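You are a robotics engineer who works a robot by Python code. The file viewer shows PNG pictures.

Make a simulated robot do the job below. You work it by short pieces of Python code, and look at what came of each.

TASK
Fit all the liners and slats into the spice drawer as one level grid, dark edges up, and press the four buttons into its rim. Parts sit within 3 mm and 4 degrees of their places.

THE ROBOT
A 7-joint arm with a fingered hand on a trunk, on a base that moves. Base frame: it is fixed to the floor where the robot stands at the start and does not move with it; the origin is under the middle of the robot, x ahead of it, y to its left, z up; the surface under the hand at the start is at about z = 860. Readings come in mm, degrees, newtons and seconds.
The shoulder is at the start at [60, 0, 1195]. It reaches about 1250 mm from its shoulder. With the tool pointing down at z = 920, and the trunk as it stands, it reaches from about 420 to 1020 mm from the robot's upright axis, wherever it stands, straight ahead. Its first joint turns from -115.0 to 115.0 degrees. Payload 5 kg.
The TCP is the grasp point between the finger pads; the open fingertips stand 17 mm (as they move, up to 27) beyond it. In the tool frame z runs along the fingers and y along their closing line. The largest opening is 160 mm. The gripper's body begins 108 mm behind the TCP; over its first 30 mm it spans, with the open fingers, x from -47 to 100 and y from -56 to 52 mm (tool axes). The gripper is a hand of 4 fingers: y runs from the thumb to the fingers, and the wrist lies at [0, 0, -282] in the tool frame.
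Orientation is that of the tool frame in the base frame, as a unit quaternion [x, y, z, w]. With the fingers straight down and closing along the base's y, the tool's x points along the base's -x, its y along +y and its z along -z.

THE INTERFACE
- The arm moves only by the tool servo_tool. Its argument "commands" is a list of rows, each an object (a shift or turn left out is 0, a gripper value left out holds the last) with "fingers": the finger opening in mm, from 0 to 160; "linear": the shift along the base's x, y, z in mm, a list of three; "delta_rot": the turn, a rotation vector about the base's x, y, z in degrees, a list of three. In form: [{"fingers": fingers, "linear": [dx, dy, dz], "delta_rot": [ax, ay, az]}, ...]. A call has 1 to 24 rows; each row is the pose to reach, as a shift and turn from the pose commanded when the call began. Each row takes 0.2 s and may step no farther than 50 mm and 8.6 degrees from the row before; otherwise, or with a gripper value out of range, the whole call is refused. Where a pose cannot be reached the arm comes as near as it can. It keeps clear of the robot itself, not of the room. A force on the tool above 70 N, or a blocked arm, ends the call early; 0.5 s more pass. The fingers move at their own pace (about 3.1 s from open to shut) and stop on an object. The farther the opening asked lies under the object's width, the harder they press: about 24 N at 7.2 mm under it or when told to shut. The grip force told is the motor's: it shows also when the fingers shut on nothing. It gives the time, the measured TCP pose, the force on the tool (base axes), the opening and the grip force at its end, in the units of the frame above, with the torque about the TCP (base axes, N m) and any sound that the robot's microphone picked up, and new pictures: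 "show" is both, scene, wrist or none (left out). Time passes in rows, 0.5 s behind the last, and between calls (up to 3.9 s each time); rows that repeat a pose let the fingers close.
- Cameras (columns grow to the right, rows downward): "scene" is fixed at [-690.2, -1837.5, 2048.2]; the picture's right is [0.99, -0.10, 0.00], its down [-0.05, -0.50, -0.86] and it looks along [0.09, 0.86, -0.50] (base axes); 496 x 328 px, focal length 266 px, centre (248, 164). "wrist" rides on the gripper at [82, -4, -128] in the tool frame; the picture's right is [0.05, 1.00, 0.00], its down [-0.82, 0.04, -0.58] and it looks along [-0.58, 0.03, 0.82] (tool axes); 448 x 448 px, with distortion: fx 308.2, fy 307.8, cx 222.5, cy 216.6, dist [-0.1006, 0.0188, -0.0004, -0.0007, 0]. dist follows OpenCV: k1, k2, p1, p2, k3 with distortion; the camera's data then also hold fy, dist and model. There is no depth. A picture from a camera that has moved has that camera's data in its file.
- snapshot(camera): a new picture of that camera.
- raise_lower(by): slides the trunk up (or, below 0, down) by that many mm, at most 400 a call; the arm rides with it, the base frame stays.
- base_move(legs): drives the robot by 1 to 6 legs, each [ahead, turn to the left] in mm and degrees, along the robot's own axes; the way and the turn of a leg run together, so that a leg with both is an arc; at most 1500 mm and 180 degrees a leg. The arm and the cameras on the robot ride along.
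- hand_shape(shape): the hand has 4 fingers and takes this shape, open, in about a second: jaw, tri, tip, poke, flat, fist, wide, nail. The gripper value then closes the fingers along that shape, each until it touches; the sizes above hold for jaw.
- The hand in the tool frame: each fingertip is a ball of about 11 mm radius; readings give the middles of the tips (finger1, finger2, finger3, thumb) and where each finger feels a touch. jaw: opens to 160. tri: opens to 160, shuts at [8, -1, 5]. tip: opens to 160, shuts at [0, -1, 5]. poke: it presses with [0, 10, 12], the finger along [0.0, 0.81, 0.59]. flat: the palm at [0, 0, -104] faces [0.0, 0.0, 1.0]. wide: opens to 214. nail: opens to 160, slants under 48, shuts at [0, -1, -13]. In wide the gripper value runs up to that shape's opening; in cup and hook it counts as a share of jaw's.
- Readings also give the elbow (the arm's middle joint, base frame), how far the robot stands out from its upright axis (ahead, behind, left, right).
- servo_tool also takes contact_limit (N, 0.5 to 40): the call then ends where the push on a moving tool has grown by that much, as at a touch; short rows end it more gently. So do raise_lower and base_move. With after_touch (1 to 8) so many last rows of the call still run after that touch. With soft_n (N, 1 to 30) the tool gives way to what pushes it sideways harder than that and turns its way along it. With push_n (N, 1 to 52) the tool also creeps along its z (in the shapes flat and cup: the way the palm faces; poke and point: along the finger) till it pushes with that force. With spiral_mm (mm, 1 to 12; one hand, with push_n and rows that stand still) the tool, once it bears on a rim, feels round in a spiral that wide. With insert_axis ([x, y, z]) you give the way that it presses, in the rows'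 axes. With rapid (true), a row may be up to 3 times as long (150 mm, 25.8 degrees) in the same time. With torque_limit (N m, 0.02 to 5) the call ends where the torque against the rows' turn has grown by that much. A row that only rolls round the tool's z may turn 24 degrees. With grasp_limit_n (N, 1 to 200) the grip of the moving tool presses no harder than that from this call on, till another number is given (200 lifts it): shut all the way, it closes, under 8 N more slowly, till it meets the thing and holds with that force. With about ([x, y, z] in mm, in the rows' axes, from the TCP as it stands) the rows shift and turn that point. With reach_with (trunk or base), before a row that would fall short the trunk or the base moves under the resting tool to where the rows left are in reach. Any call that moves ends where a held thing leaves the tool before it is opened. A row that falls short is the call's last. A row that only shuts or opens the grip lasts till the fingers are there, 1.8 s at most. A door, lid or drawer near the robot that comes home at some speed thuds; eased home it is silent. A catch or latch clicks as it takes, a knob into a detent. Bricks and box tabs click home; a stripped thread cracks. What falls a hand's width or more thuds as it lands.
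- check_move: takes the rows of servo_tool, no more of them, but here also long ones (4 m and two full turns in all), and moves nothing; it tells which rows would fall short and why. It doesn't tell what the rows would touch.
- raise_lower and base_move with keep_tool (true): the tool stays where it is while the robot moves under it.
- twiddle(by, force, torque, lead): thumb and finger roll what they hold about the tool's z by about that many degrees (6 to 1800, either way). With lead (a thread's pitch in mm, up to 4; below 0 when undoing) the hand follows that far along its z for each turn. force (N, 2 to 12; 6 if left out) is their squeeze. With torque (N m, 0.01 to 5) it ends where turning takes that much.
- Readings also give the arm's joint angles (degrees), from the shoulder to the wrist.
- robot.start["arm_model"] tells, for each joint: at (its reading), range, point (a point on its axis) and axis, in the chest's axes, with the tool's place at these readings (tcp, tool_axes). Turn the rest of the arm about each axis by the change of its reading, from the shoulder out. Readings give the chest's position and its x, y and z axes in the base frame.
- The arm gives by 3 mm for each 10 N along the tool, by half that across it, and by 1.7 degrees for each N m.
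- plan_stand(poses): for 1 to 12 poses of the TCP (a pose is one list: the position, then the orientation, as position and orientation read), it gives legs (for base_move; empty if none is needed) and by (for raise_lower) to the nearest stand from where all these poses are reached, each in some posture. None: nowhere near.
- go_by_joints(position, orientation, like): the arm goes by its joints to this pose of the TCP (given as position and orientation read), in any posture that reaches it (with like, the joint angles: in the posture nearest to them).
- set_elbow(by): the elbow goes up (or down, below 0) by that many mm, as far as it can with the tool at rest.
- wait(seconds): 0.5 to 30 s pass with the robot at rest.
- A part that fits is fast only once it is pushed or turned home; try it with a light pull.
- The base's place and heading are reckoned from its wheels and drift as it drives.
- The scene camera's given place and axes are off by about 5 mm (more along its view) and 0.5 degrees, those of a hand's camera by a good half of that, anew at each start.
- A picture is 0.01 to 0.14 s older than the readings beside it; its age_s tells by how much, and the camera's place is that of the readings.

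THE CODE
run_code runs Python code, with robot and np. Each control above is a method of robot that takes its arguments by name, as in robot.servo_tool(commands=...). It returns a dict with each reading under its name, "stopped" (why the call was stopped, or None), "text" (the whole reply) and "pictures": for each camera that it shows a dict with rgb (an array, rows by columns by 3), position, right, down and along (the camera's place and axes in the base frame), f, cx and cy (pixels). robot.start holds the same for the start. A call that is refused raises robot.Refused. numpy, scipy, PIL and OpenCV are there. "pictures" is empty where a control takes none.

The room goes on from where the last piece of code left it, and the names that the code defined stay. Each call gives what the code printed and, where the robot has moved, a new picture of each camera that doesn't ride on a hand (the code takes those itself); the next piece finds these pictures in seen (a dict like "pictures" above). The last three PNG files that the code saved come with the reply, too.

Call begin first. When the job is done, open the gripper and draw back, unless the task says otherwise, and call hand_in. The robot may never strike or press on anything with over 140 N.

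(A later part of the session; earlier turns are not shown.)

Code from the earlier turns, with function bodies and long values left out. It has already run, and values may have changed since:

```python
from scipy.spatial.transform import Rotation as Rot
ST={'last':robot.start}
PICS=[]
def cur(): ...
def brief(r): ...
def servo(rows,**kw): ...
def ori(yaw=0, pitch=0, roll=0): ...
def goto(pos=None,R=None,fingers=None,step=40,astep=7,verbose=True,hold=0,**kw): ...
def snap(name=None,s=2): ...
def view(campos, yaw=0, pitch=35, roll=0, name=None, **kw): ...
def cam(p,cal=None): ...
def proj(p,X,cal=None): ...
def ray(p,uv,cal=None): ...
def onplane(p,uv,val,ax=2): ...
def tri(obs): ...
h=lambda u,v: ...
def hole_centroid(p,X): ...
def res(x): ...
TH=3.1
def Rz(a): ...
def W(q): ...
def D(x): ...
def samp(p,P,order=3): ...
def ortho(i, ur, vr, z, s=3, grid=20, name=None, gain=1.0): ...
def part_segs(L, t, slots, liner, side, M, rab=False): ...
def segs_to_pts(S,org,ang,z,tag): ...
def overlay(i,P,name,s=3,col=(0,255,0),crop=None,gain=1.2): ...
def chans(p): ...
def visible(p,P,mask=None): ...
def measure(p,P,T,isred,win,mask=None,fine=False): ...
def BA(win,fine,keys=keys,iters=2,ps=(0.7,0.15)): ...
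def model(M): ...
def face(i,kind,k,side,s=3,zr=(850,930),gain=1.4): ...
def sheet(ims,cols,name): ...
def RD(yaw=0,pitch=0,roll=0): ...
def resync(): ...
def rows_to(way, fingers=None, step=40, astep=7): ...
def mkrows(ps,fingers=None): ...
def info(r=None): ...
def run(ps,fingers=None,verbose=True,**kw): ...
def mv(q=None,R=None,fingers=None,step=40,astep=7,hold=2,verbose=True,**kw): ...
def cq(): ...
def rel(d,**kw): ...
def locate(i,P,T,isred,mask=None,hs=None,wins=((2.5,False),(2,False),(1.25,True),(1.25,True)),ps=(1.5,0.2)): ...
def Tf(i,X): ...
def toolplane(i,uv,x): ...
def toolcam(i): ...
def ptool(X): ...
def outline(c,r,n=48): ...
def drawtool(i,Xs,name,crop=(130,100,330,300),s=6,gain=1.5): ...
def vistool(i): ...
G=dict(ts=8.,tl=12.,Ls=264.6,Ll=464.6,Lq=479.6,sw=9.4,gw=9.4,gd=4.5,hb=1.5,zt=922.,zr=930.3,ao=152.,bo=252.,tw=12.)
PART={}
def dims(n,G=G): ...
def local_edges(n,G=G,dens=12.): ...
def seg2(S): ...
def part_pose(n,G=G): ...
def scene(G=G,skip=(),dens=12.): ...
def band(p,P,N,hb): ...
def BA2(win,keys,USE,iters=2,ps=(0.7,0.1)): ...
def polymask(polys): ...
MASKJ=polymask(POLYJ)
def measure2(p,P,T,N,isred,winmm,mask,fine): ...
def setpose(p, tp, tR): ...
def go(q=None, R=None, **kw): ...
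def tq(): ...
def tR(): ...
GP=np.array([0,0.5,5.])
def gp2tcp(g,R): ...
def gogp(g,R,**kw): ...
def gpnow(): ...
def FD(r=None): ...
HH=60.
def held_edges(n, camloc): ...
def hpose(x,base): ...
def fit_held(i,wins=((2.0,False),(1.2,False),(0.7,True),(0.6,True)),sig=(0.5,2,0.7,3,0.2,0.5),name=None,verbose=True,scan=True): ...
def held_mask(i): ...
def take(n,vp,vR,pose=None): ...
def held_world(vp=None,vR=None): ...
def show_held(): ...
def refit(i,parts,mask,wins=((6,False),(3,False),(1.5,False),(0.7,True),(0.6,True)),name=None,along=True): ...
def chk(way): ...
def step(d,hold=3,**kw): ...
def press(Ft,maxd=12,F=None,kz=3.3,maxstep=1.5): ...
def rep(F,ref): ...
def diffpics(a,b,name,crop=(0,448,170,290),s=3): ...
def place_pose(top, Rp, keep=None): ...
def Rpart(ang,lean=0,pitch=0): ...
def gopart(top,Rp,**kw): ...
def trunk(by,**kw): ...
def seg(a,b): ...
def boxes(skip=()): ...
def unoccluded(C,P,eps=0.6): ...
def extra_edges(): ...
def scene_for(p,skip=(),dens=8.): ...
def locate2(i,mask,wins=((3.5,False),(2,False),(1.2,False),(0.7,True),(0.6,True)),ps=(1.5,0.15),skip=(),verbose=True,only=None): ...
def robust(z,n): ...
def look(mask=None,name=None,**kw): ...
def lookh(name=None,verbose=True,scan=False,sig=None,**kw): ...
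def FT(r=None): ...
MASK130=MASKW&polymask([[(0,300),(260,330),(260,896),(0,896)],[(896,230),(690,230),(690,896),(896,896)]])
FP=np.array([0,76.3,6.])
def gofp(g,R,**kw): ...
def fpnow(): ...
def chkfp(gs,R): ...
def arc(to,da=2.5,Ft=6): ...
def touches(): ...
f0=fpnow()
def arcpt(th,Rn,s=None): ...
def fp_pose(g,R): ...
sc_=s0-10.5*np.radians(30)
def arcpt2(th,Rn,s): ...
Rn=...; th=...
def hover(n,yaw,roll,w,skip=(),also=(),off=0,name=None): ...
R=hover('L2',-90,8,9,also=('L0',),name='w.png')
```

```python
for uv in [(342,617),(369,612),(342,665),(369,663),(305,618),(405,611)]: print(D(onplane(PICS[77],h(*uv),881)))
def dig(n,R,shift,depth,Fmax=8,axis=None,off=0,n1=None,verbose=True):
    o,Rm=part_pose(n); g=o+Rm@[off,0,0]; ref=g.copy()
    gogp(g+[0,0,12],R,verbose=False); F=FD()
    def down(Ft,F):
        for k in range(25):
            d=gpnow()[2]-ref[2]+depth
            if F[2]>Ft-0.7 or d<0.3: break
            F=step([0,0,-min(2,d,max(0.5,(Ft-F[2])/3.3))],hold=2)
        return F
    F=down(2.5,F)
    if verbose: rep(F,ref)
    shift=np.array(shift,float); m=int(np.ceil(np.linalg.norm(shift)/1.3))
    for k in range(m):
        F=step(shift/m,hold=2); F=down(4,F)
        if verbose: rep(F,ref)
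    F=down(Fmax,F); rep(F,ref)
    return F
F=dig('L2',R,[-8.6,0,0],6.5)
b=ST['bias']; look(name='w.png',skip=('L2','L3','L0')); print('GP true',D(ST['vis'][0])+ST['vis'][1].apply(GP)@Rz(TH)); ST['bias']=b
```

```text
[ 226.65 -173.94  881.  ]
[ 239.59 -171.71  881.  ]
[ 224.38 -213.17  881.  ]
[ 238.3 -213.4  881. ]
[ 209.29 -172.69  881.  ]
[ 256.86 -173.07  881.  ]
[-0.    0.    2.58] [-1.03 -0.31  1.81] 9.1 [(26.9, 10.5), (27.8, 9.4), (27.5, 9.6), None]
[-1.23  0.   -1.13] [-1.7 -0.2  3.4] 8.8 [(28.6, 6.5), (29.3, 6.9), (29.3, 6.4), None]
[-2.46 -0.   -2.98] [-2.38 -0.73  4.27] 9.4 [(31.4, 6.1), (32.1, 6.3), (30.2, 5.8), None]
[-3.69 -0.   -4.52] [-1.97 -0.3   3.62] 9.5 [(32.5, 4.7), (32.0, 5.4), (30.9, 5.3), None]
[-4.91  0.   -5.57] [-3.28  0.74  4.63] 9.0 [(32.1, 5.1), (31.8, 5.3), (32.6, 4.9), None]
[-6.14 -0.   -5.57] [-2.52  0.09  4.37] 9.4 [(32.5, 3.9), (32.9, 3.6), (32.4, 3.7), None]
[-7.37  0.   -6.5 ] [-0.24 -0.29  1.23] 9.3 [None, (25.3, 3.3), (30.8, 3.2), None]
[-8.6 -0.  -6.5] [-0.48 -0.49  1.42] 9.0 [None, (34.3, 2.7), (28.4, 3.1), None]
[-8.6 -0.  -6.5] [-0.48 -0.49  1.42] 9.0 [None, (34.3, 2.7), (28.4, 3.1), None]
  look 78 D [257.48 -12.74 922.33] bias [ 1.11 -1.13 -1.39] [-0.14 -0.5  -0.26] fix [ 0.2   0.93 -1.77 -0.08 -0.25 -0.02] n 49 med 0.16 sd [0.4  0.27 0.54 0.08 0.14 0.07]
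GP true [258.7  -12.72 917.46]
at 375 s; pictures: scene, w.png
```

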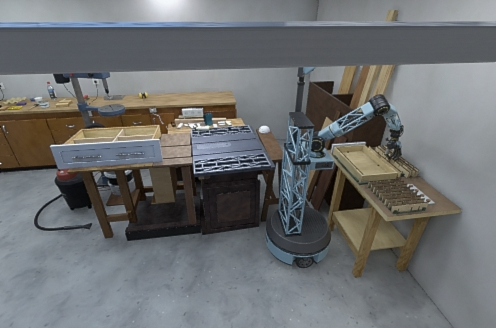

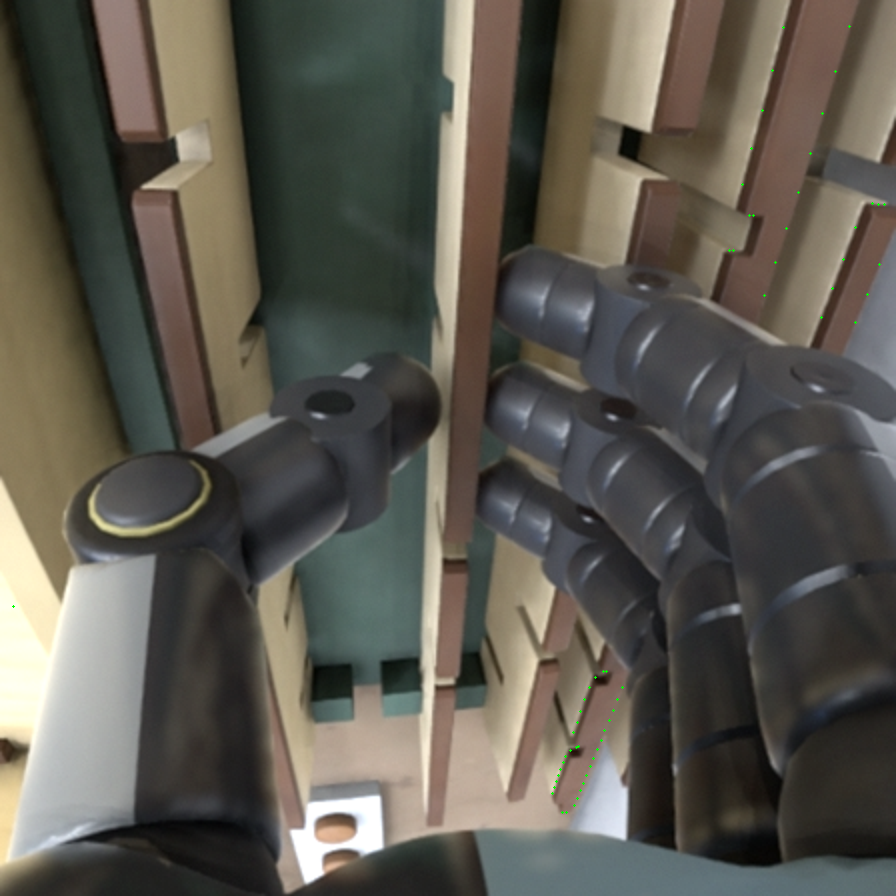

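```python
def grab(n,lean,skip=(),limit=None):
    # lean: rotation of the part about the tool's x (same sign as hand roll) at the time of closing
    o,Rm=part_pose(n)
    kw={} if limit is None else {'grasp_limit_n':limit}
    r=mv(fingers=0,hold=6,verbose=False,**kw); print('closed',r['grip_width'],r['grasp_force'],touches(),FD())
    PART[n]['where']='hand'
    look(skip=skip,mask=MASKJ&polymask([[(420,0),(530,0),(470,830),(410,830)]])); vp,vR=ST['vis']
    xa=vR.apply([1,0,0])@Rz(TH); xa[2]=0; xa/=np.linalg.norm(xa); Rl=Rot.from_rotvec(-xa*lean,degrees=True).as_matrix()
    up=Rl@[0,0,1.]; g=D(vp+vR.apply([0,1.3,5])); ya=np.cross([0,0,1],xa)
    top=g+up*(o[2]-g[2])/up[2]; top+=xa*((o-top)@xa)
    take(n,vp,vR,(top,Rl@Rm)); ST['up']=up; print('in hand',ST['hbase'][0],'up',up)
grab('L2',3.7,skip=('L3','L0'))
up=ST['up']
for k in range(4): F=step(up*6,step=3,hold=1); print(F,touches())
lookh('w.png',scan=True,skip=('L3','L0'))
```

```text
closed 3.9 24.1 [[3.8, 5.0], [5.0, 5.6], [4.2, 5.7], [-3.7, 4.5]] [ 1.01 -0.29  0.33]
  look 79 D [257.93 -12.71 921.23] bias [ 1.56 -1.1  -2.5 ] [-0.12 -0.44 -0.21] fix [-0.31  1.61 -1.43 -0.12 -0.29  0.01] n 49 med 0.17 sd [0.4  0.26 0.54 0.08 0.14 0.07]
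in hand [-0.54  1.89 -2.34] up [-0.06  0.    1.  ]
[ 1.47 -0.68 -1.4 ] [[4.1, 4.3], [4.2, 6.8], [4.0, 5.7], [-3.5, 4.0]]
[ 0.22  0.39 -2.2 ] [[3.6, 4.9], [4.5, 6.7], [3.6, 6.5], [-3.9, 4.5]]
[ 0.3   0.08 -1.  ] [[4.3, 5.2], [3.6, 6.5], [3.9, 6.4], [-4.1, 4.3]]
[-0.27  0.62 -1.4 ] [[4.2, 5.4], [3.7, 5.6], [2.9, 6.5], [-4.4, 4.1]]
  held L2 x [-0.06 -0.67  0.7  -0.16  0.01  0.07] o [-0.59  1.22 -1.63] n 135 bot 36 med 0.13 sd [0.42 0.05 0.44 0.08 0.11 0.02]
  look 80 D [255.02 -12.5  945.88] bias [ 0.21 -0.89 -1.79] [-0.09 -0.42 -0.2 ] fix [-0.67 -0.1  -2.32 -0.09 -0.26 -0.02] n 74 med 0.10 sd [0.41 0.27 0.16 0.06 0.11 0.05]
  part top [256.   -13.1  947.67] bottom ends [260.34 218.9  887.99] [ 259.68 -245.02  887.62] lean 3.83
at 380 s; pictures: scene, w.png
```

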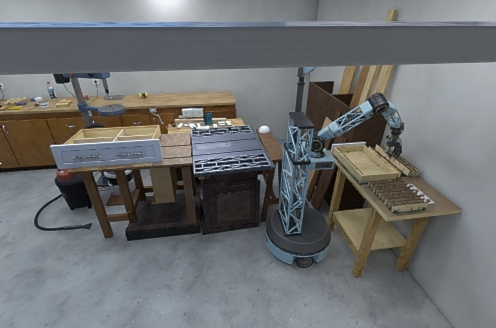

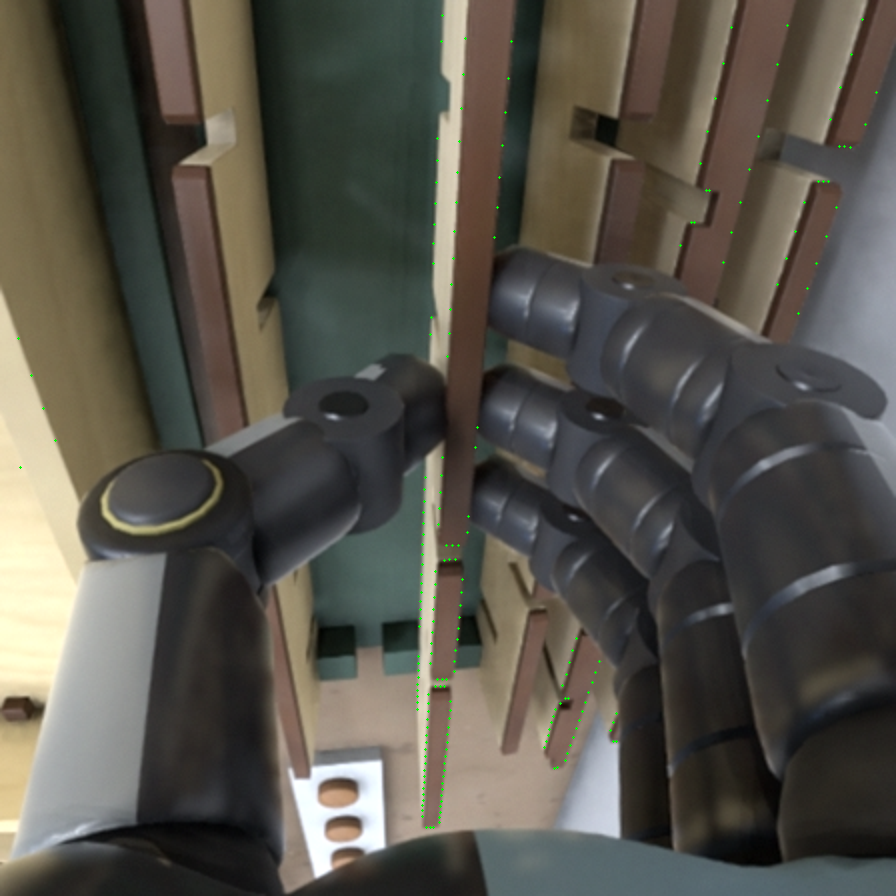

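```python
def lower(maxd,Fstop=1.5,st=1.5,base=None):
    # lower the held part until the vertical force has risen by Fstop above its weight
    F0=FD()[2] if base is None else base; tot=0
    while tot<maxd-1e-6:
        s=min(st,maxd-tot); F=step([0,0,-s],hold=2); tot+=s
        if F[2]-F0>Fstop: break
    print('lowered',round(tot,1),F,FT(),touches()); return tot
def release(w,n=None,hold=5):
    r=mv(fingers=w,hold=hold,verbose=False); print('released',r['grip_width'],FD(),touches())
    ST['held']=None
gopart([232,-13,946],Rpart(270,0),step=10); lookh(skip=('L3','L0'))
gopart([232,-13,936],Rpart(270,0),step=5)
lower(12.5,2.0,base=-1.4); o,Rm=lookh(skip=('L3','L0'))
release(9); PART['L2']['where']='rack'; G['L2u'],G['L2v'],G['L2y']=232.,o[1],0.
rel([0,0,12],step=3,hold=0,verbose=False); rel([0,0,20],step=10)
look(skip=('L2','L3','L0')); refit(ST['pic'],['L2','L3','L0'],MASKJ,name='w.png')
```

```text
t382 D [230.86 -12.57 946.4 ] err [ 0.16 -1.07  0.33] [-0.37  0.04  0.18] F [-0.25  0.07 -1.74] T [-0.02  0.    0.  ] w 3.9 g 24.1 
  held L2 x [-0.14 -0.7   0.79 -0.28 -0.01  0.07] o [-0.68  1.18 -1.54] n 129 bot 34 med 0.13 sd [0.45 0.05 0.46 0.08 0.11 0.02]
  look 81 D [230.65 -11.78 944.97] bias [-0.05 -0.27 -1.1 ] [-0.47 -0.22  0.21] fix [ 0.51  1.06 -1.53 -0.14 -0.32  0.07] n 43 med 0.14 sd [0.44 0.3  0.17 0.07 0.13 0.06]
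  part top [231.72 -12.45 946.6 ] bottom ends [230.   219.07 884.97] [ 233.3  -244.82  888.24] lean -0.07
t383 D [229.55 -14.61 934.9 ] err [-1.43 -2.57 -0.57] [-0.11  0.09  0.12] F [-0.12  0.04 -1.43] T [ 0.01 -0.01  0.02] w 3.9 g 24.3 
lowered 12.0 [ 1.68 -0.01  1.77] [ 0.02  0.11 -0.01] [[3.7, 4.4], [4.9, 6.2], [4.0, 5.6], [-8.9, 3.1]]
  held L2 x [ 0.2  -0.28 -0.1  -1.19 -0.29  0.6 ] o [-0.34  1.61 -2.43] n 100 bot 6 med 0.13 sd [0.42 0.05 0.48 0.29 0.22 0.02]
  look 82 D [231.8  -13.55 923.19] bias [ 0.81 -1.51 -0.28] [-0.33 -0.12  0.17] fix [ 0.61 -0.3  -1.93 -0.05 -0.3  -0.  ] n 22 med 0.12 sd [0.44 0.33 0.16 0.08 0.14 0.07]
  part top [233.23 -13.91 925.73] bottom ends [236.49 217.93 865.36] [ 231.64 -245.96  866.12] lean 0.80
released 8.8 [ 4.01 -0.4   2.19] [[3.5, 4.8], [4.0, 6.2], [4.1, 5.3], [-27.9, -3.1]]
t393 D [230.22 -13.34 954.8 ] err [-0.76 -1.3  -0.67] [-0.2   0.01  0.12] F [-0.06 -0.2  -0.19] T [ 0.03 -0.03  0.  ] w 9.3 g 0.0 
  look 83 D [231.11 -13.71 954.11] bias [ 0.12 -1.68 -1.36] [-0.41 -0.25  0.12] fix [ 0.21  1.17 -1.54 -0.05 -0.3   0.01] n 56 med 0.11 sd [0.44 0.32 0.17 0.07 0.12 0.05]
  refit L2 [232.72 -13.75 923.81] ang -90.18 n 114 med 0.17
  refit L3 [297.57   2.73 923.81] ang 90.02 n 55 med 0.11
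  refit L0 [196.67  -0.05 923.81] ang 89.99 n 86 med 0.22
at 393 s; pictures: scene, w.png
```

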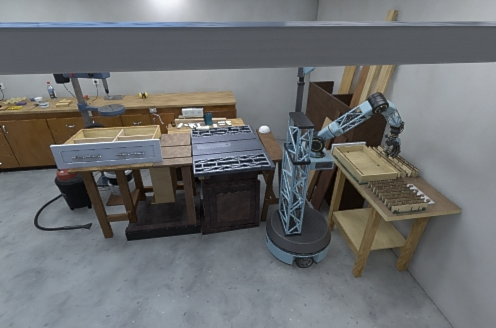

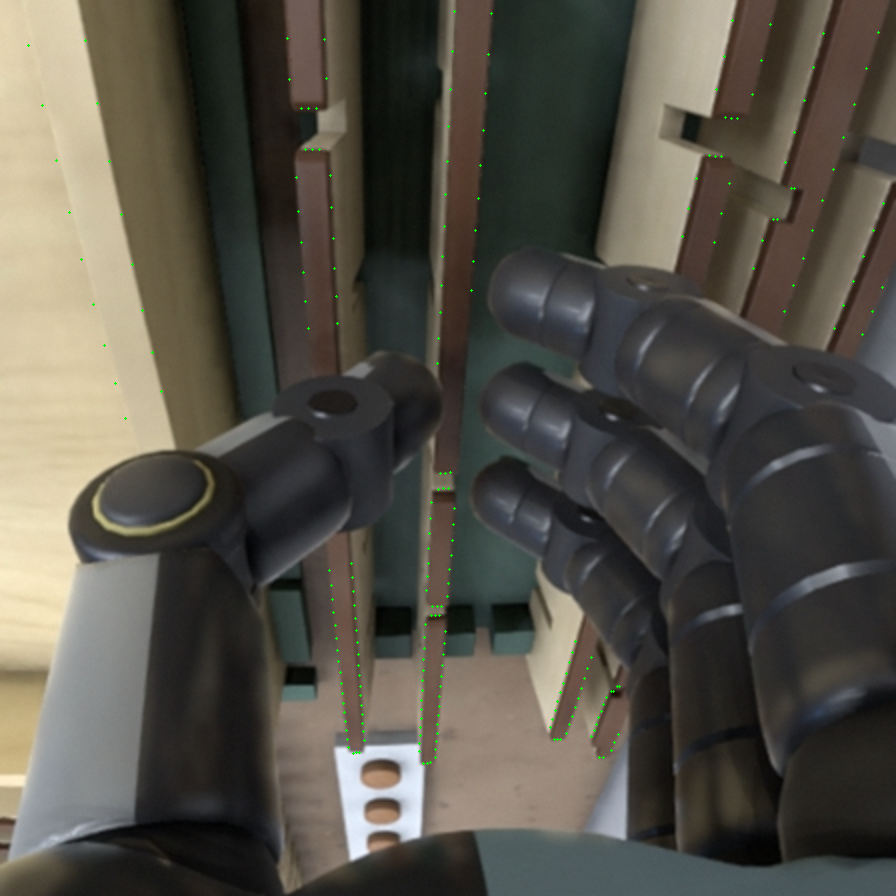

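```python
R=hover('L3',-90,8,9)
F=dig('L3',R,[288.4-G['L3u'],0,0],5.5,verbose=False)
grab('L3',3.7,skip=('L4',))
up=ST['up']
for k in range(4): F=step(up*6,step=3,hold=1); print(F,touches())
lookh('w.png',scan=True,skip=('L4',))
```

```text
look 84 D [295.45   2.38 998.9 ] bias [-0.81 -2.03 -1.15] [-0.35 -0.17  0.1 ] fix [ 0.07  1.18 -0.02 -0.13 -0.38 -0.01] n 188 med 0.13 sd [0.37 0.2  0.16 0.05 0.1  0.02]
  look 85 D [295.76   3.32 948.5 ] bias [-1.43 -1.44 -1.33] [-0.26 -0.23  0.04] fix [-1.43 -0.43  0.69 -0.04 -0.33  0.04] n 159 med 0.14 sd [0.28 0.15 0.12 0.04 0.09 0.02]
  refit L3 [297.5    2.77 923.81] ang 90.01 n 113 med 0.13
[24.0, 46.8, 44.2, 93.2, -42.8, 49.2, 33.2] [421.6, -130.3, 1457.2] [875.0, 310.0, 350.0, 350.0]
[-9.1  0.  -5.5] [-1.07  0.05  2.55] 9.8 [None, (30.9, 4.9), (30.6, 4.3), None]
closed 5.0 23.8 [[3.8, 4.0], [3.6, 5.5], [4.7, 4.6], [-3.9, 4.4]] [-0.12  0.18  0.84]
  look 86 D [289.27   2.23 923.23] bias [ 0.63 -1.98 -1.28] [-0.16 -0.4   0.05] fix [ 0.53 -0.05 -0.9  -0.08 -0.35 -0.06] n 98 med 0.15 sd [0.24 0.13 0.14 0.04 0.09 0.02]
in hand [ 0.54  1.72 -0.33] up [-0.06 -0.    1.  ]
[ 0.62  0.27 -2.3 ] [[3.5, 5.0], [3.9, 4.9], [4.1, 5.7], [-3.8, 3.9]]
[ 0.01  0.1  -1.8 ] [[3.8, 4.7], [4.3, 5.3], [4.4, 5.6], [-3.8, 3.9]]
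[-0.29  0.12 -0.7 ] [[3.7, 4.6], [4.3, 5.4], [4.1, 5.7], [-4.2, 3.5]]
[-0.72 -0.36 -0.9 ] [[3.7, 5.3], [3.8, 5.3], [4.3, 5.0], [-3.5, 3.4]]
  held L3 x [-0.79 -0.37  1.14  0.72  0.19  0.06] o [-0.25  1.34  0.81] n 142 bot 40 med 0.13 sd [0.21 0.05 0.46 0.08 0.14 0.02]
  look 87 D [287.61   2.92 947.3 ] bias [ 0.51 -1.29 -1.17] [-0.13 -0.38 -0.02] fix [-0.34  0.41 -1.48 -0.06 -0.35  0.01] n 115 med 0.13 sd [0.27 0.15 0.15 0.04 0.09 0.02]
  part top [289.05   2.68 946.69] bottom ends [ 291.78 -229.04  885.83] [292.52 234.87 887.71] lean -2.96
at 428 s; pictures: scene, w.png
```

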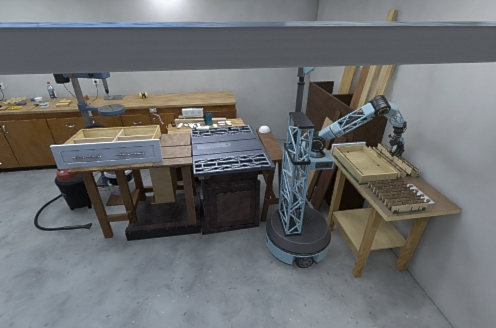

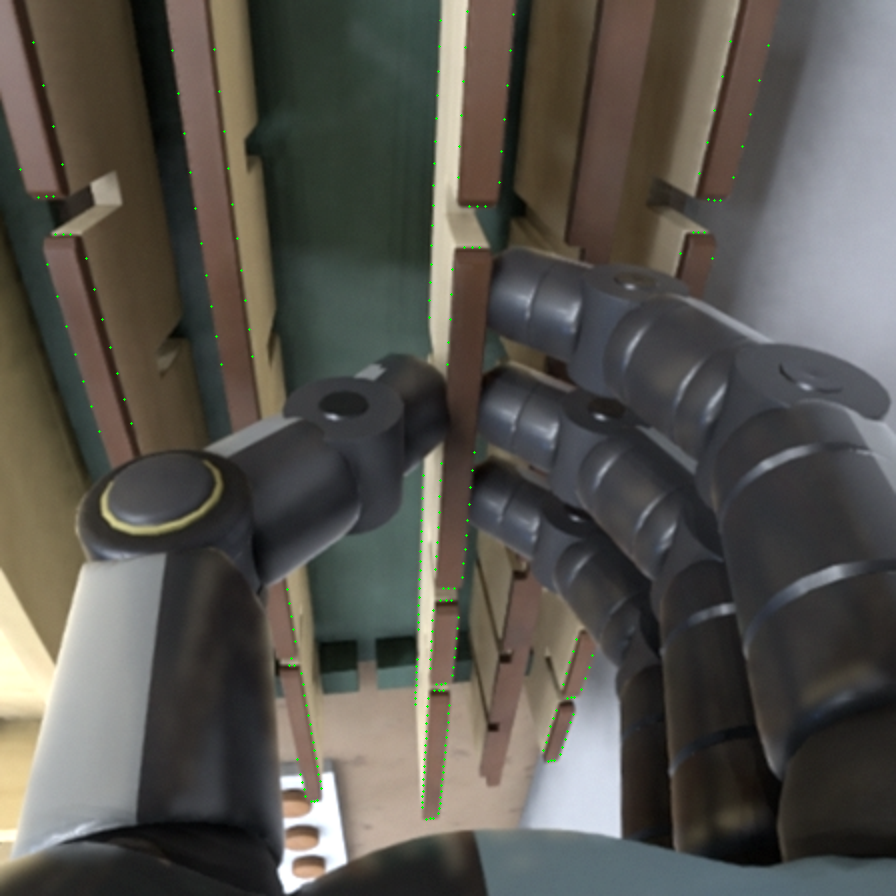

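```python
def ends_err(top,Rp):
    o,Rm=held_world(); L=dims(ST['held'])[0]; out=[]
    for sg in(-1,1): out.append((o+Rm@[sg*L/2,0,-HH]-(np.array(top)+Rp@[sg*L/2,0,-HH]))@Rp)
    return np.array(out)
def align(top,Rp,tol=0.25,tola=0.35,tolz=1.2,n=6,skip=(),name=None,first=True,**kw):
    top=np.array(top,float)
    if first: gopart(top,Rp,step=10,verbose=False,hold=3)
    for k in range(n):
        lookh(skip=skip,verbose=False,name=name,**kw); e=ends_err(top,Rp); o,Rm=held_world()
        print('  align',k,'along %.2f'%e[:,0].mean(),'across',e[:,1],'z',e[:,2],'lean %.2f'%np.degrees(np.arcsin((Rp.T@Rm)[2,1])),'hx',ST['hx'])
        if np.abs(e[:,1]).max()<tol and abs(e[:,0].mean())<tola and np.abs(e[:,2]).max()<tolz: return True
        if k<n-1: gopart(top,Rp,step=10,verbose=False,hold=3)
    return False
align([262.2,2.7,945],Rpart(90),skip=('L4',),name='w.png')
```

```text
align 0 along -0.05 across [-0.56 -1.61] z [-0.18 -0.61] lean -0.13 hx [-0.99 -0.42  1.69  0.56  0.06  0.04]
  align 1 along -0.60 across [1.38 0.34] z [0.38 0.05] lean -0.07 hx [-0.98 -0.43  1.62  0.54  0.07  0.04]
  align 2 along 0.45 across [-1.1   2.13] z [-0.24 -0.82] lean -0.06 hx [-1.   -0.43  1.69  0.55  0.07  0.04]
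  align 3 along -0.44 across [ 0.72 -0.21] z [-0.26  0.01] lean 0.46 hx [-0.97 -0.43  1.62  0.53  0.09  0.03]
  align 4 along -0.37 across [0.91 0.  ] z [0.52 0.02] lean -0.09 hx [-1.02 -0.44  1.69  0.53  0.07  0.03]
  align 5 along 0.51 across [-0.38 -1.34] z [-0.06 -0.66] lean -0.06 hx [-0.97 -0.47  1.59  0.47  0.06  0.04]
at 434 s; pictures: scene, w.png
```

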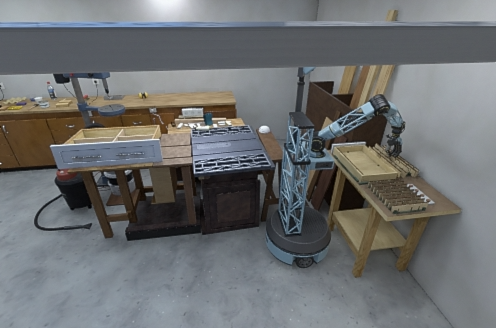

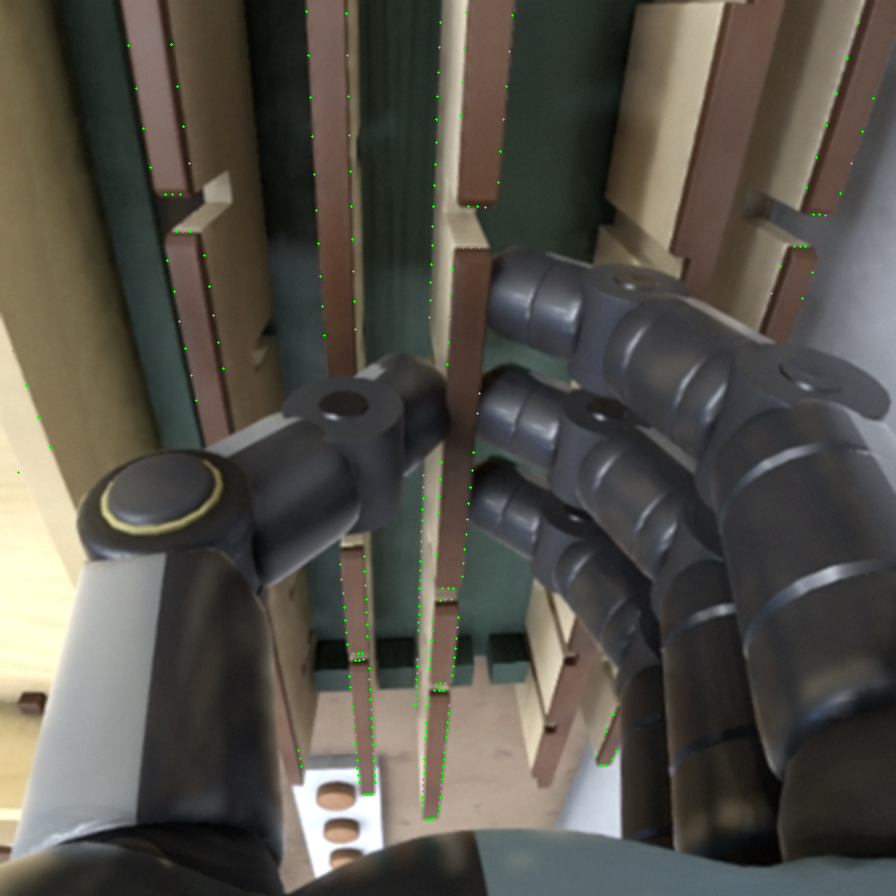

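```python
def slow(d=(0,0,0),rv=(0,0,0),n=6,hold=2,about=None,**kw):
    p,R=ST['cmd']; d=Rz(TH)@np.array(d,float); rv=Rz(TH)@np.array(rv,float); ps=[]
    for k in range(1,n+1):
        f=k/n; f=f*f*(3-2*f); dR=Rot.from_rotvec(rv*f,degrees=True); q=p+d*f
        if about is not None: a=Rz(TH)@np.array(about,float); q=q+a-dR.apply(a)
        ps.append((q,dR*R))
    return run(ps+[ps[-1]]*hold,verbose=False,**kw)
def state():
    lookh(skip=('L4',),verbose=False); o,Rm=held_world(); b=o+Rm@[0,0,-HH]
    return np.array([b[0],b[1],b[2],np.degrees(np.arctan2(Rm[1,0],Rm[0,0])),np.degrees(np.arcsin(Rm[2,0])),np.degrees(np.arcsin(Rm[2,1]))])
rel([0,0,3],verbose=False)
s0_=state(); print(s0_); c=0
for d in [0.4]*5+[-0.4]*7+[0.4]*2:
    slow([d,0,0]); c+=d; print('u cmd %.1f'%c,state()-s0_)
c=0
for d in [0.08]*5+[-0.08]*7+[0.08]*2:
    slow(rv=[0,0,d]); c+=d; print('yaw cmd %.2f'%c,state()-s0_)
```

```text
[263.11   3.35 887.62  89.87  -0.04  -0.08]
u cmd 0.4 [ 0.42 -0.18  0.69  0.01 -0.02  0.03]
u cmd 0.8 [ 0.42 -0.19  0.64  0.01 -0.02  0.03]
u cmd 1.2 [ 0.55 -0.07 -0.06  0.03 -0.01 -0.04]
u cmd 1.6 [ 1.69 -0.13 -0.73  0.02  0.01 -0.07]
u cmd 2.0 [ 0.91 -0.87 -0.01  0.02 -0.01 -0.06]
u cmd 1.6 [ 2.02 -0.96 -0.63  0.02  0.    0.01]
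u cmd 1.2 [ 1.35 -0.51  0.15  0.07  0.1  -0.11]
u cmd 0.8 [ 0.53 -0.35  0.52  0.08  0.11 -0.1 ]
u cmd 0.4 [ 0.52 -0.32  0.5   0.08  0.1  -0.09]
u cmd 0.0 [-0.11  0.1   0.23  0.08  0.14 -0.09]
u cmd -0.4 [-0.12 -0.    0.24  0.06  0.13 -0.05]
u cmd -0.8 [-0.98  0.12  0.57  0.06  0.07 -0.02]
u cmd -0.4 [-0.92  0.17  0.58  0.07  0.08 -0.06]
u cmd 0.0 [ 0.21 -0.03  0.86  0.08  0.14 -0.06]
yaw cmd 0.08 [-0.52  0.13  0.11  0.07  0.1  -0.06]
yaw cmd 0.16 [-0.19  0.26 -0.    0.59  0.16 -0.09]
yaw cmd 0.24 [-0.79  0.38  0.64  0.59  0.13 -0.08]
yaw cmd 0.32 [ 0.18  0.    0.46  0.59  0.14 -0.05]
yaw cmd 0.40 [ 0.06 -0.22  0.76  0.58  0.16 -0.1 ]
yaw cmd 0.32 [-0.4   0.1   0.78  0.58  0.14 -0.08]
yaw cmd 0.24 [-0.18  0.12  0.07  0.6   0.12 -0.17]
yaw cmd 0.16 [ 0.01  0.15  0.46  0.59  0.11 -0.13]
yaw cmd 0.08 [-0.   -0.82 -0.14  0.59  0.15 -0.1 ]
yaw cmd -0.00 [-0.44  0.5  -0.07  0.58  0.09 -0.04]
yaw cmd -0.08 [-0.19 -0.33  0.18  0.08  0.12  0.02]
yaw cmd -0.16 [-0.63  0.98 -0.24  0.09  0.19 -0.06]
yaw cmd -0.08 [-0.37  0.74  0.42  0.07  0.15 -0.02]
yaw cmd -0.00 [ 0.1  -0.53  0.11  0.04  0.1  -0.69]
at 482 s; pictures: scene
```

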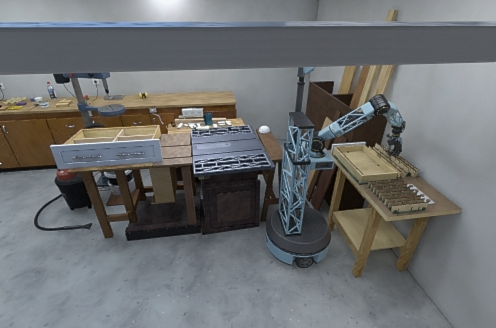

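```python
align([262.2,2.7,944],Rpart(90),tol=0.8,tola=2,skip=('L4',))
t=lower(13,1.2,base=-1.3)
o,Rm=lookh(skip=('L4','L2'),name='w.png')
```

```text
align 0 along 0.50 across [-0.93  0.08] z [-0.68  0.5 ] lean -0.08 hx [-1.13 -0.79  1.98 -0.31  0.19  0.03]
  align 1 along 0.39 across [-0.82  0.33] z [-0.76  0.27] lean -0.08 hx [-1.13 -0.79  1.98 -0.3   0.18  0.02]
  align 2 along -0.88 across [0.13 1.27] z [ 1.93 -1.  ] lean 0.03 hx [-1.14 -0.78  1.97 -0.3   0.19  0.02]
  align 3 along -0.58 across [ 0.93 -2.14] z [-0.74  0.38] lean -0.05 hx [-1.11 -0.78  1.92 -0.3   0.2   0.03]
  align 4 along 0.93 across [-0.36  0.54] z [-0.77  0.35] lean 0.00 hx [-1.11 -0.75  1.9  -0.25  0.2   0.05]
lowered 13.0 [ 0.54 -0.15 -1.32] [ 0.03 -0.04  0.  ] [[4.1, 4.6], [4.0, 5.1], [3.2, 4.4], [-5.4, 4.6]]
  held L3 x [-0.81 -0.7   1.25 -0.2   0.13  0.29] o [-0.26  1.01  0.92] n 142 bot 39 med 0.15 sd [0.23 0.05 0.47 0.08 0.13 0.02]
  look 128 D [261.18   3.69 932.04] bias [ 0.59 -1.9  -1.72] [ 0.   -0.35 -0.06] fix [ 0.49  1.06 -2.71 -0.04 -0.37  0.05] n 46 med 0.18 sd [0.32 0.17 0.15 0.05 0.1  0.05]
  part top [262.27   3.43 931.2 ] bottom ends [ 261.78 -228.35  870.49] [262.84 235.57 871.9 ] lean -0.04
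at 493 s; pictures: scene, w.png
```

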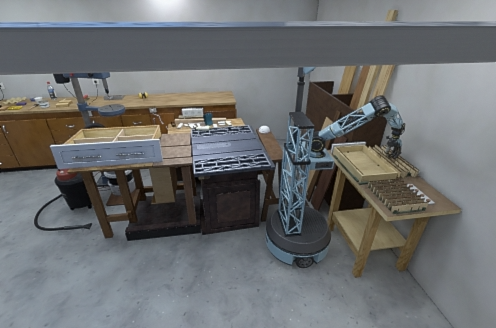

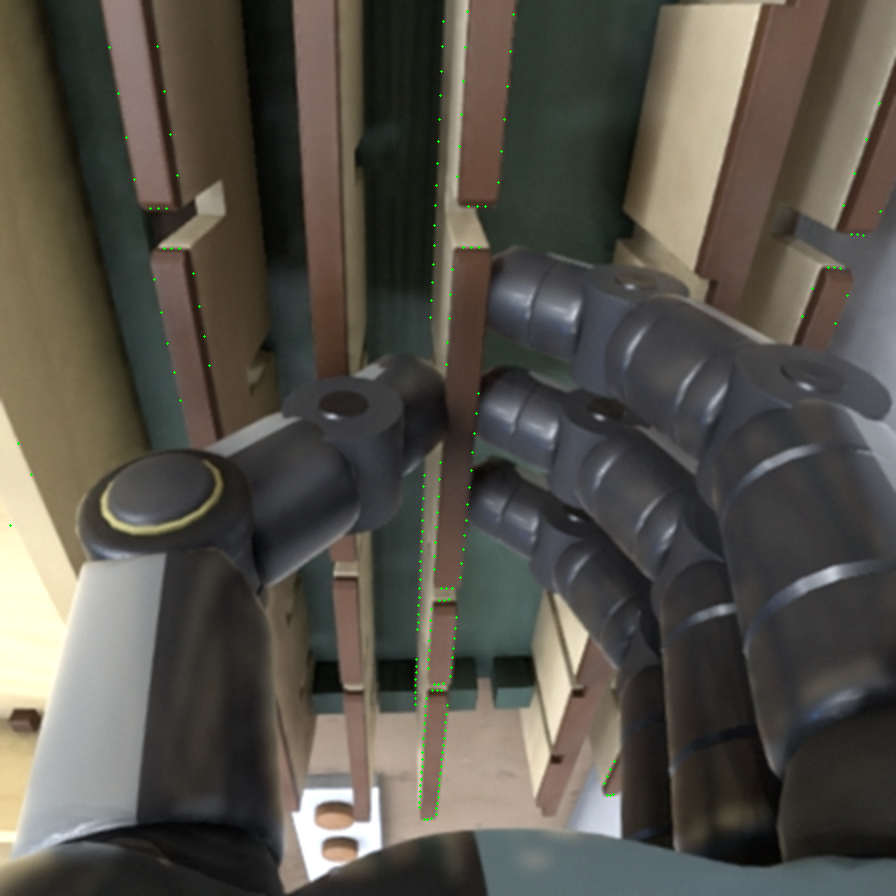

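```python
rel([1.5,0,-1.5],verbose=False)
release(8.5); PART['L3']['where']='rack'; G['L3u'],G['L3v'],G['L3y']=262.3,o[1],0.
rel([0,0,12],step=3,hold=0,verbose=False); rel([0,0,25],step=10)
look(skip=('L2','L3','L4')); refit(ST['pic'],['L2','L3','L4'],MASKJ,name='w2.png')
R=hover('L4',-90,11,13,name='w.png')
```

```text
released 10.5 [ 0.05 -0.16 -0.59] [[4.4, 5.9], [3.5, 5.7], [3.9, 6.1], [-5.6, 4.9]]
t498 D [262.61   4.03 969.3 ] err [ 0.51 -1.55  0.04] [ 0.01 -0.01 -0.14] F [-0.19  0.35  0.31] T [-0.01  0.03 -0.01] w 8.1 g 0.0 
  look 129 D [262.2    4.49 968.25] bias [ 0.1  -1.09 -1.01] [-0.15 -0.27 -0.08] fix [ 0.23  0.38 -1.4  -0.13 -0.31 -0.05] n 97 med 0.12 sd [0.36 0.18 0.14 0.05 0.09 0.02]
  refit L2 [232.68 -13.88 923.81] ang -90.21 n 103 med 0.18
  refit L3 [262.44   4.2  923.81] ang 90.03 n 113 med 0.21
  refit L4 [323.63 -12.47 923.81] ang 90.01 n 70 med 0.12
  look 130 D [320.94 -13.53 998.27] bias [-1.15 -2.15 -1.36] [-0.31 -0.19  0.05] fix [-0.59  1.1  -0.82 -0.19 -0.36 -0.02] n 133 med 0.14 sd [0.36 0.24 0.19 0.06 0.09 0.03]
  look 131 D [321.16 -11.12 949.12] bias [-2.18 -0.79 -0.86] [-0.35 -0.02  0.2 ] fix [-0.22  1.67 -1.36 -0.03 -0.33 -0.01] n 115 med 0.15 sd [0.31 0.19 0.16 0.05 0.1  0.02]
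  refit L4 [323.68 -12.29 923.81] ang 90.02 n 111 med 0.14
[23.9, 47.4, 43.0, 91.2, -43.7, 47.1, 31.9] [425.5, -132.2, 1454.3] [900.0, 310.0, 350.0, 350.0]
at 500 s; pictures: scene, w2.png, w.png
```

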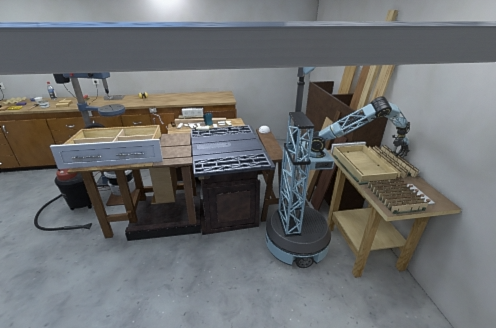

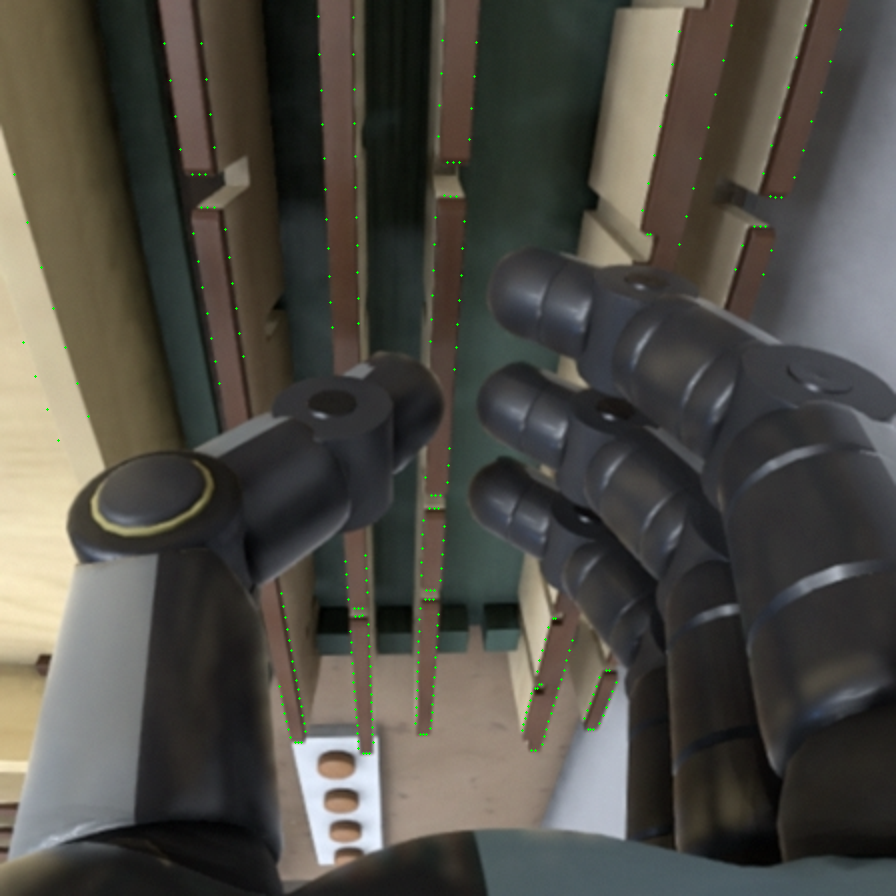

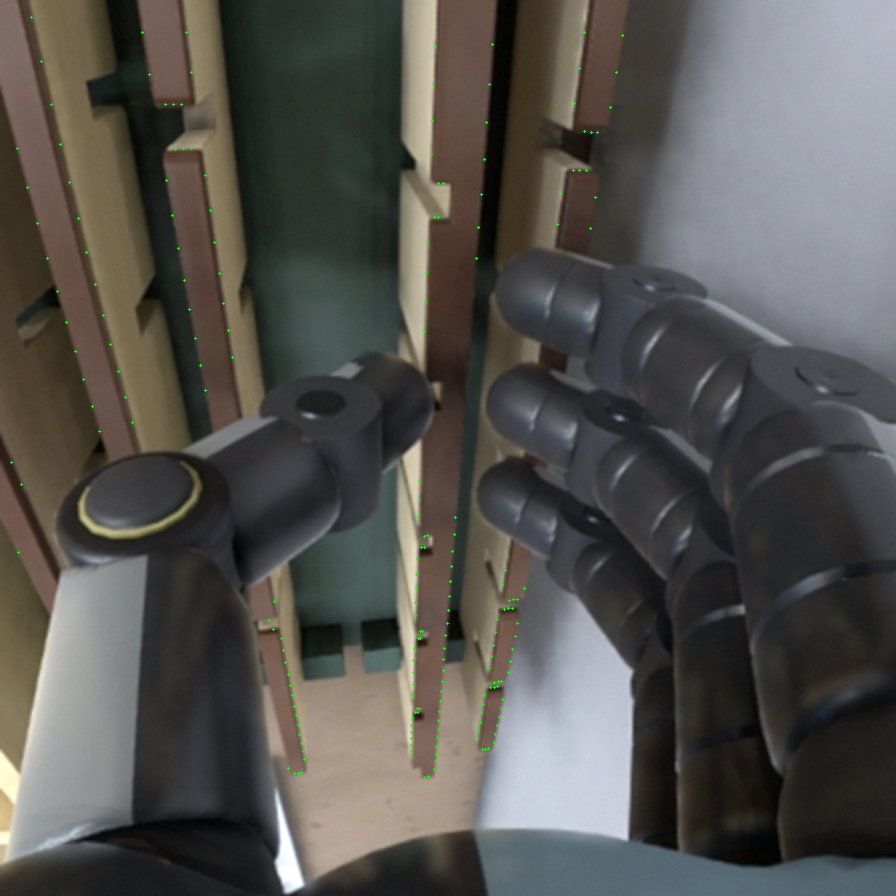

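```python
print(FD())
R=RD(-90,0,10)
F=dig('L4',R,[-4.2,0,0],6,off=3,verbose=True)
grab('L4',4,skip=('L5',))
up=ST['up']
for k in range(4): F=step(up*6,step=3,hold=1); print(F,touches())
lookh('w.png',scan=True,skip=('L5',))
```

```text
[ 0.17 -0.01 -0.16]
[0.   0.   0.69] [-1.6   0.04  1.86] 13.6 [(29.0, 8.6), (28.7, 9.0), (28.7, 9.4), None]
[-1.05  0.   -3.27] [-3.6   0.47  4.99] 13.1 [(31.7, 7.1), (31.9, 7.3), (32.2, 7.2), None]
[-2.1   0.   -3.27] [-2.99 -0.17  3.98] 13.6 [(32.2, 7.8), (32.2, 7.1), (32.7, 6.8), None]
[-3.15  0.   -3.27] [-2.12  0.08  3.73] 13.2 [(33.2, 6.5), (33.3, 6.5), (33.5, 6.3), None]
[-4.2   0.   -5.29] [-1.46 -0.1   3.8 ] 12.8 [(30.6, 5.4), (28.5, 5.2), (28.0, 5.2), None]
[-4.2  0.  -6. ] [-2.57  0.4   4.49] 13.7 [(32.3, 4.3), (31.2, 4.1), (29.7, 4.7), None]
closed 9.1 24.4 [[7.3, 4.0], [7.1, 5.2], [8.4, 5.1], [-6.4, 4.9]] [-1.03  0.29  2.25]
  look 132 D [320.78  -9.6  922.59] bias [ 0.49 -1.11 -0.91] [-0.32 -0.23 -0.04] fix [-0.29  2.49 -0.49 -0.1  -0.28  0.07] n 42 med 0.11 sd [0.31 0.2  0.47 0.1  0.14 0.04]
in hand [-2.67  1.94 -0.89] up [-0.07  0.    1.  ]
[ 0.91  0.25 -3.  ] [[6.3, 4.7], [5.7, 5.1], [6.1, 4.9], [-6.2, 5.1]]
[-0.32 -0.28 -2.9 ] [[5.4, 5.1], [6.0, 4.9], [5.6, 5.2], [-6.2, 4.5]]
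[-0.01 -0.2  -2.  ] [[6.3, 5.0], [6.3, 5.2], [6.1, 5.1], [-6.3, 5.3]]
[-0.43 -0.58 -2.1 ] [[6.1, 4.4], [5.8, 4.9], [6.1, 4.9], [-6.1, 4.9]]
  held L4 x [ 0.12 -0.23  1.1   1.85 -0.02  0.11] o [-2.56  1.71  0.21] n 129 bot 33 med 0.14 sd [0.21 0.05 0.43 0.09 0.14 0.02]
  look 133 D [320.3   -9.07 946.08] bias [ 1.69 -0.59 -1.37] [-0.17 -0.1  -0.05] fix [-1.17  2.3  -0.84 -0.07 -0.25 -0.07] n 55 med 0.14 sd [0.35 0.27 0.44 0.09 0.14 0.04]
  part top [322.01 -11.64 946.16] bottom ends [ 323.68 -250.99  885.64] [324.58 227.99 886.75] lean -2.02
at 531 s; pictures: scene, w.png
```

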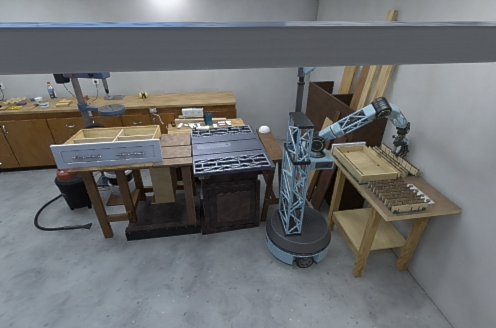

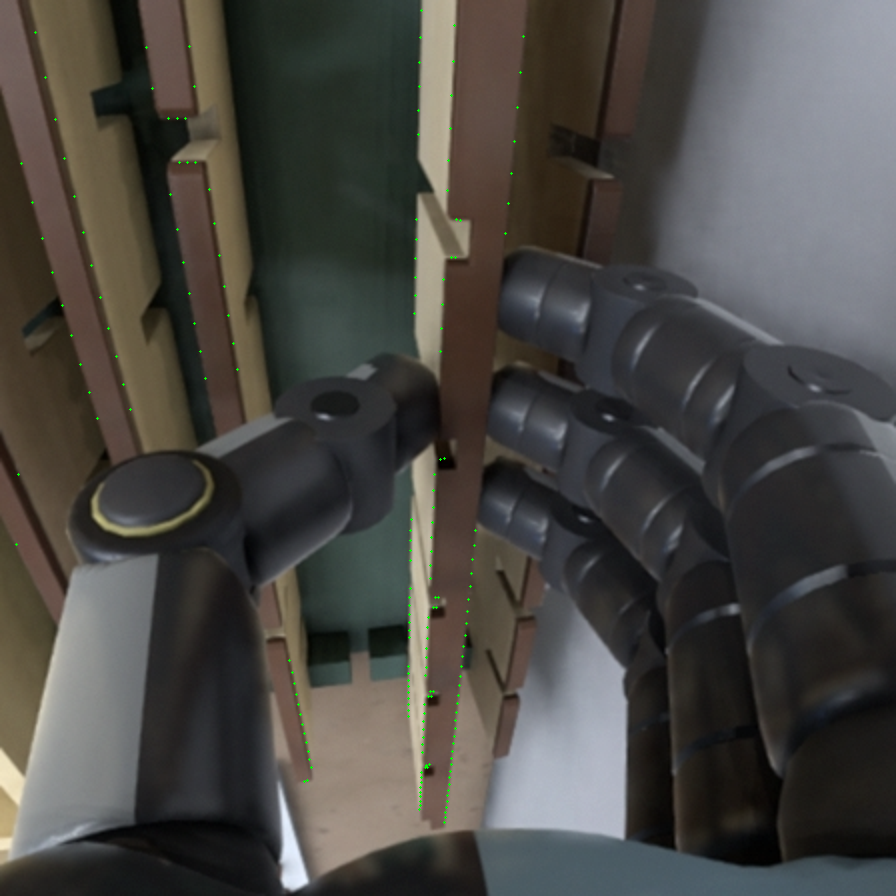

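```python
gopart([312,-11,1005],Rpart(90,0),step=15,hold=0,verbose=False)
gopart([75,0,1005],Rpart(100,0),step=25,astep=2)
lookh(skip=('L5',),wins=((5,False),(3,False),(2,False),(1.2,False),(0.7,True)))
gopart([75,0,992],Rpart(100,0),step=25,astep=2,verbose=False)
r=gopart([75,0,949],Rpart(100,0),step=6,contact_limit=3)
lookh('w.png',skip=('L5',))
if not r['stopped']:
  for ang,u in [(97,85),(95,92),(93.5,99),(92,105),(91,110),(90,115)]:
    r=gopart([u,0,949],Rpart(ang,0),verbose=False,hold=2); F=FD(); print(ang,F,FT(),r['grip_width'],touches(),r['stopped'])
    if np.hypot(F[0],F[1])>3 or r['stopped']: break
lookh('w2.png',skip=('L5',))
```

```text
t535 D [  71.7    -0.15 1006.1 ] err [ 0.52 -2.96 -0.24] [-0.16 -0.04  0.02] F [-0.71  0.15 -1.73] T [-0.01  0.01 -0.02] w 9.1 g 23.7 
  held L4 x [ 0.03 -0.24  1.27  1.28 -0.24  0.44] o [-2.64  1.7   0.38] n 123 bot 24 med 0.18 sd [0.23 0.05 0.51 0.14 0.18 0.02]
  look 134 D [  71.29    1.45 1004.65] bias [ 0.11 -1.36 -1.68] [-0.42 -0.19 -0.15] fix [-0.26  0.66 -0.81 -0.14 -0.17 -0.16] n 185 med 0.14 sd [0.32 0.31 0.46 0.05 0.08 0.04]
  part top [  73.45   -0.86 1004.52] bottom ends [ 113.87 -237.37  946.35] [ 34.46 234.97 942.71] lean -0.61
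t538 D [ 72.42   0.11 951.4 ] err [-0.29 -3.54  0.55] [ 0.11 -0.2   0.03] F [ 0.22 -0.25 -2.63] T [-0.01  0.01 -0.03] w 9.1 g 24.0 
  held L4 x [ 0.18 -0.2   0.79  1.2  -0.15  0.42] o [-2.49  1.74 -0.1 ] n 126 bot 29 med 0.19 sd [0.21 0.05 0.45 0.1  0.15 0.02]
  look 135 D [ 74.04   1.33 949.52] bias [ 1.33 -2.32 -1.33] [-0.03 -0.27  0.01] fix [ 1.18  1.67 -1.22  0.   -0.16  0.02] n 95 med 0.13 sd [0.41 0.38 0.48 0.08 0.09 0.07]
  part top [ 76.17  -0.81 949.83] bottom ends [ 118.71 -235.99  887.88] [ 33.94 235.41 891.79] lean -0.24
97 [ 0.57 -0.42 -2.34] [0. 0. 0.] 9.1 [[5.5, 5.6], [6.6, 5.4], [6.1, 4.4], [-6.2, 5.7]] None
95 [-0.16  0.38 -1.88] [ 0.04 -0.    0.03] 9.1 [[5.5, 5.7], [5.8, 5.8], [5.8, 5.4], [-6.3, 4.2]] None
93.5 [ 0.12 -0.38 -1.81] [ 0.04  0.01 -0.01] 9.1 [[6.5, 5.0], [5.9, 5.0], [5.7, 5.0], [-6.4, 5.2]] None
92 [-0.35 -1.02 -2.2 ] [0.04 0.03 0.01] 9.1 [[6.2, 4.9], [5.8, 4.8], [7.1, 4.9], [-6.7, 4.8]] None
91 [-0.3  -1.41 -1.92] [-0.01  0.02  0.09] 9.1 [[5.8, 5.0], [5.3, 5.3], [5.7, 4.9], [-6.1, 4.7]] None
90 [-0.39 -1.61 -1.92] [-0.05  0.    0.03] 8.9 [[6.1, 5.0], [5.8, 5.1], [6.3, 4.6], [-6.1, 4.9]] None
  held L4 x [ 0.71 -0.1  -0.54  1.4  -0.09  0.25] o [-1.96  1.84 -1.42] n 123 bot 30 med 0.23 sd [0.23 0.07 0.53 0.11 0.19 0.03]
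  look 136 D [112.38   3.2  948.68] bias [ 0.43 -1.61 -1.32] [-0.29 -0.15  0.13] fix [ 0.83  0.35 -1.17 -0.08 -0.29  0.1 ] n 112 med 0.13 sd [0.21 0.29 0.41 0.07 0.09 0.04]
  part top [114.04   1.25 950.34] bottom ends [ 114.97 -238.48  891.28] [112.43 240.49 889.4 ] lean 0.32
at 542 s; pictures: scene, w.png, w2.png
```

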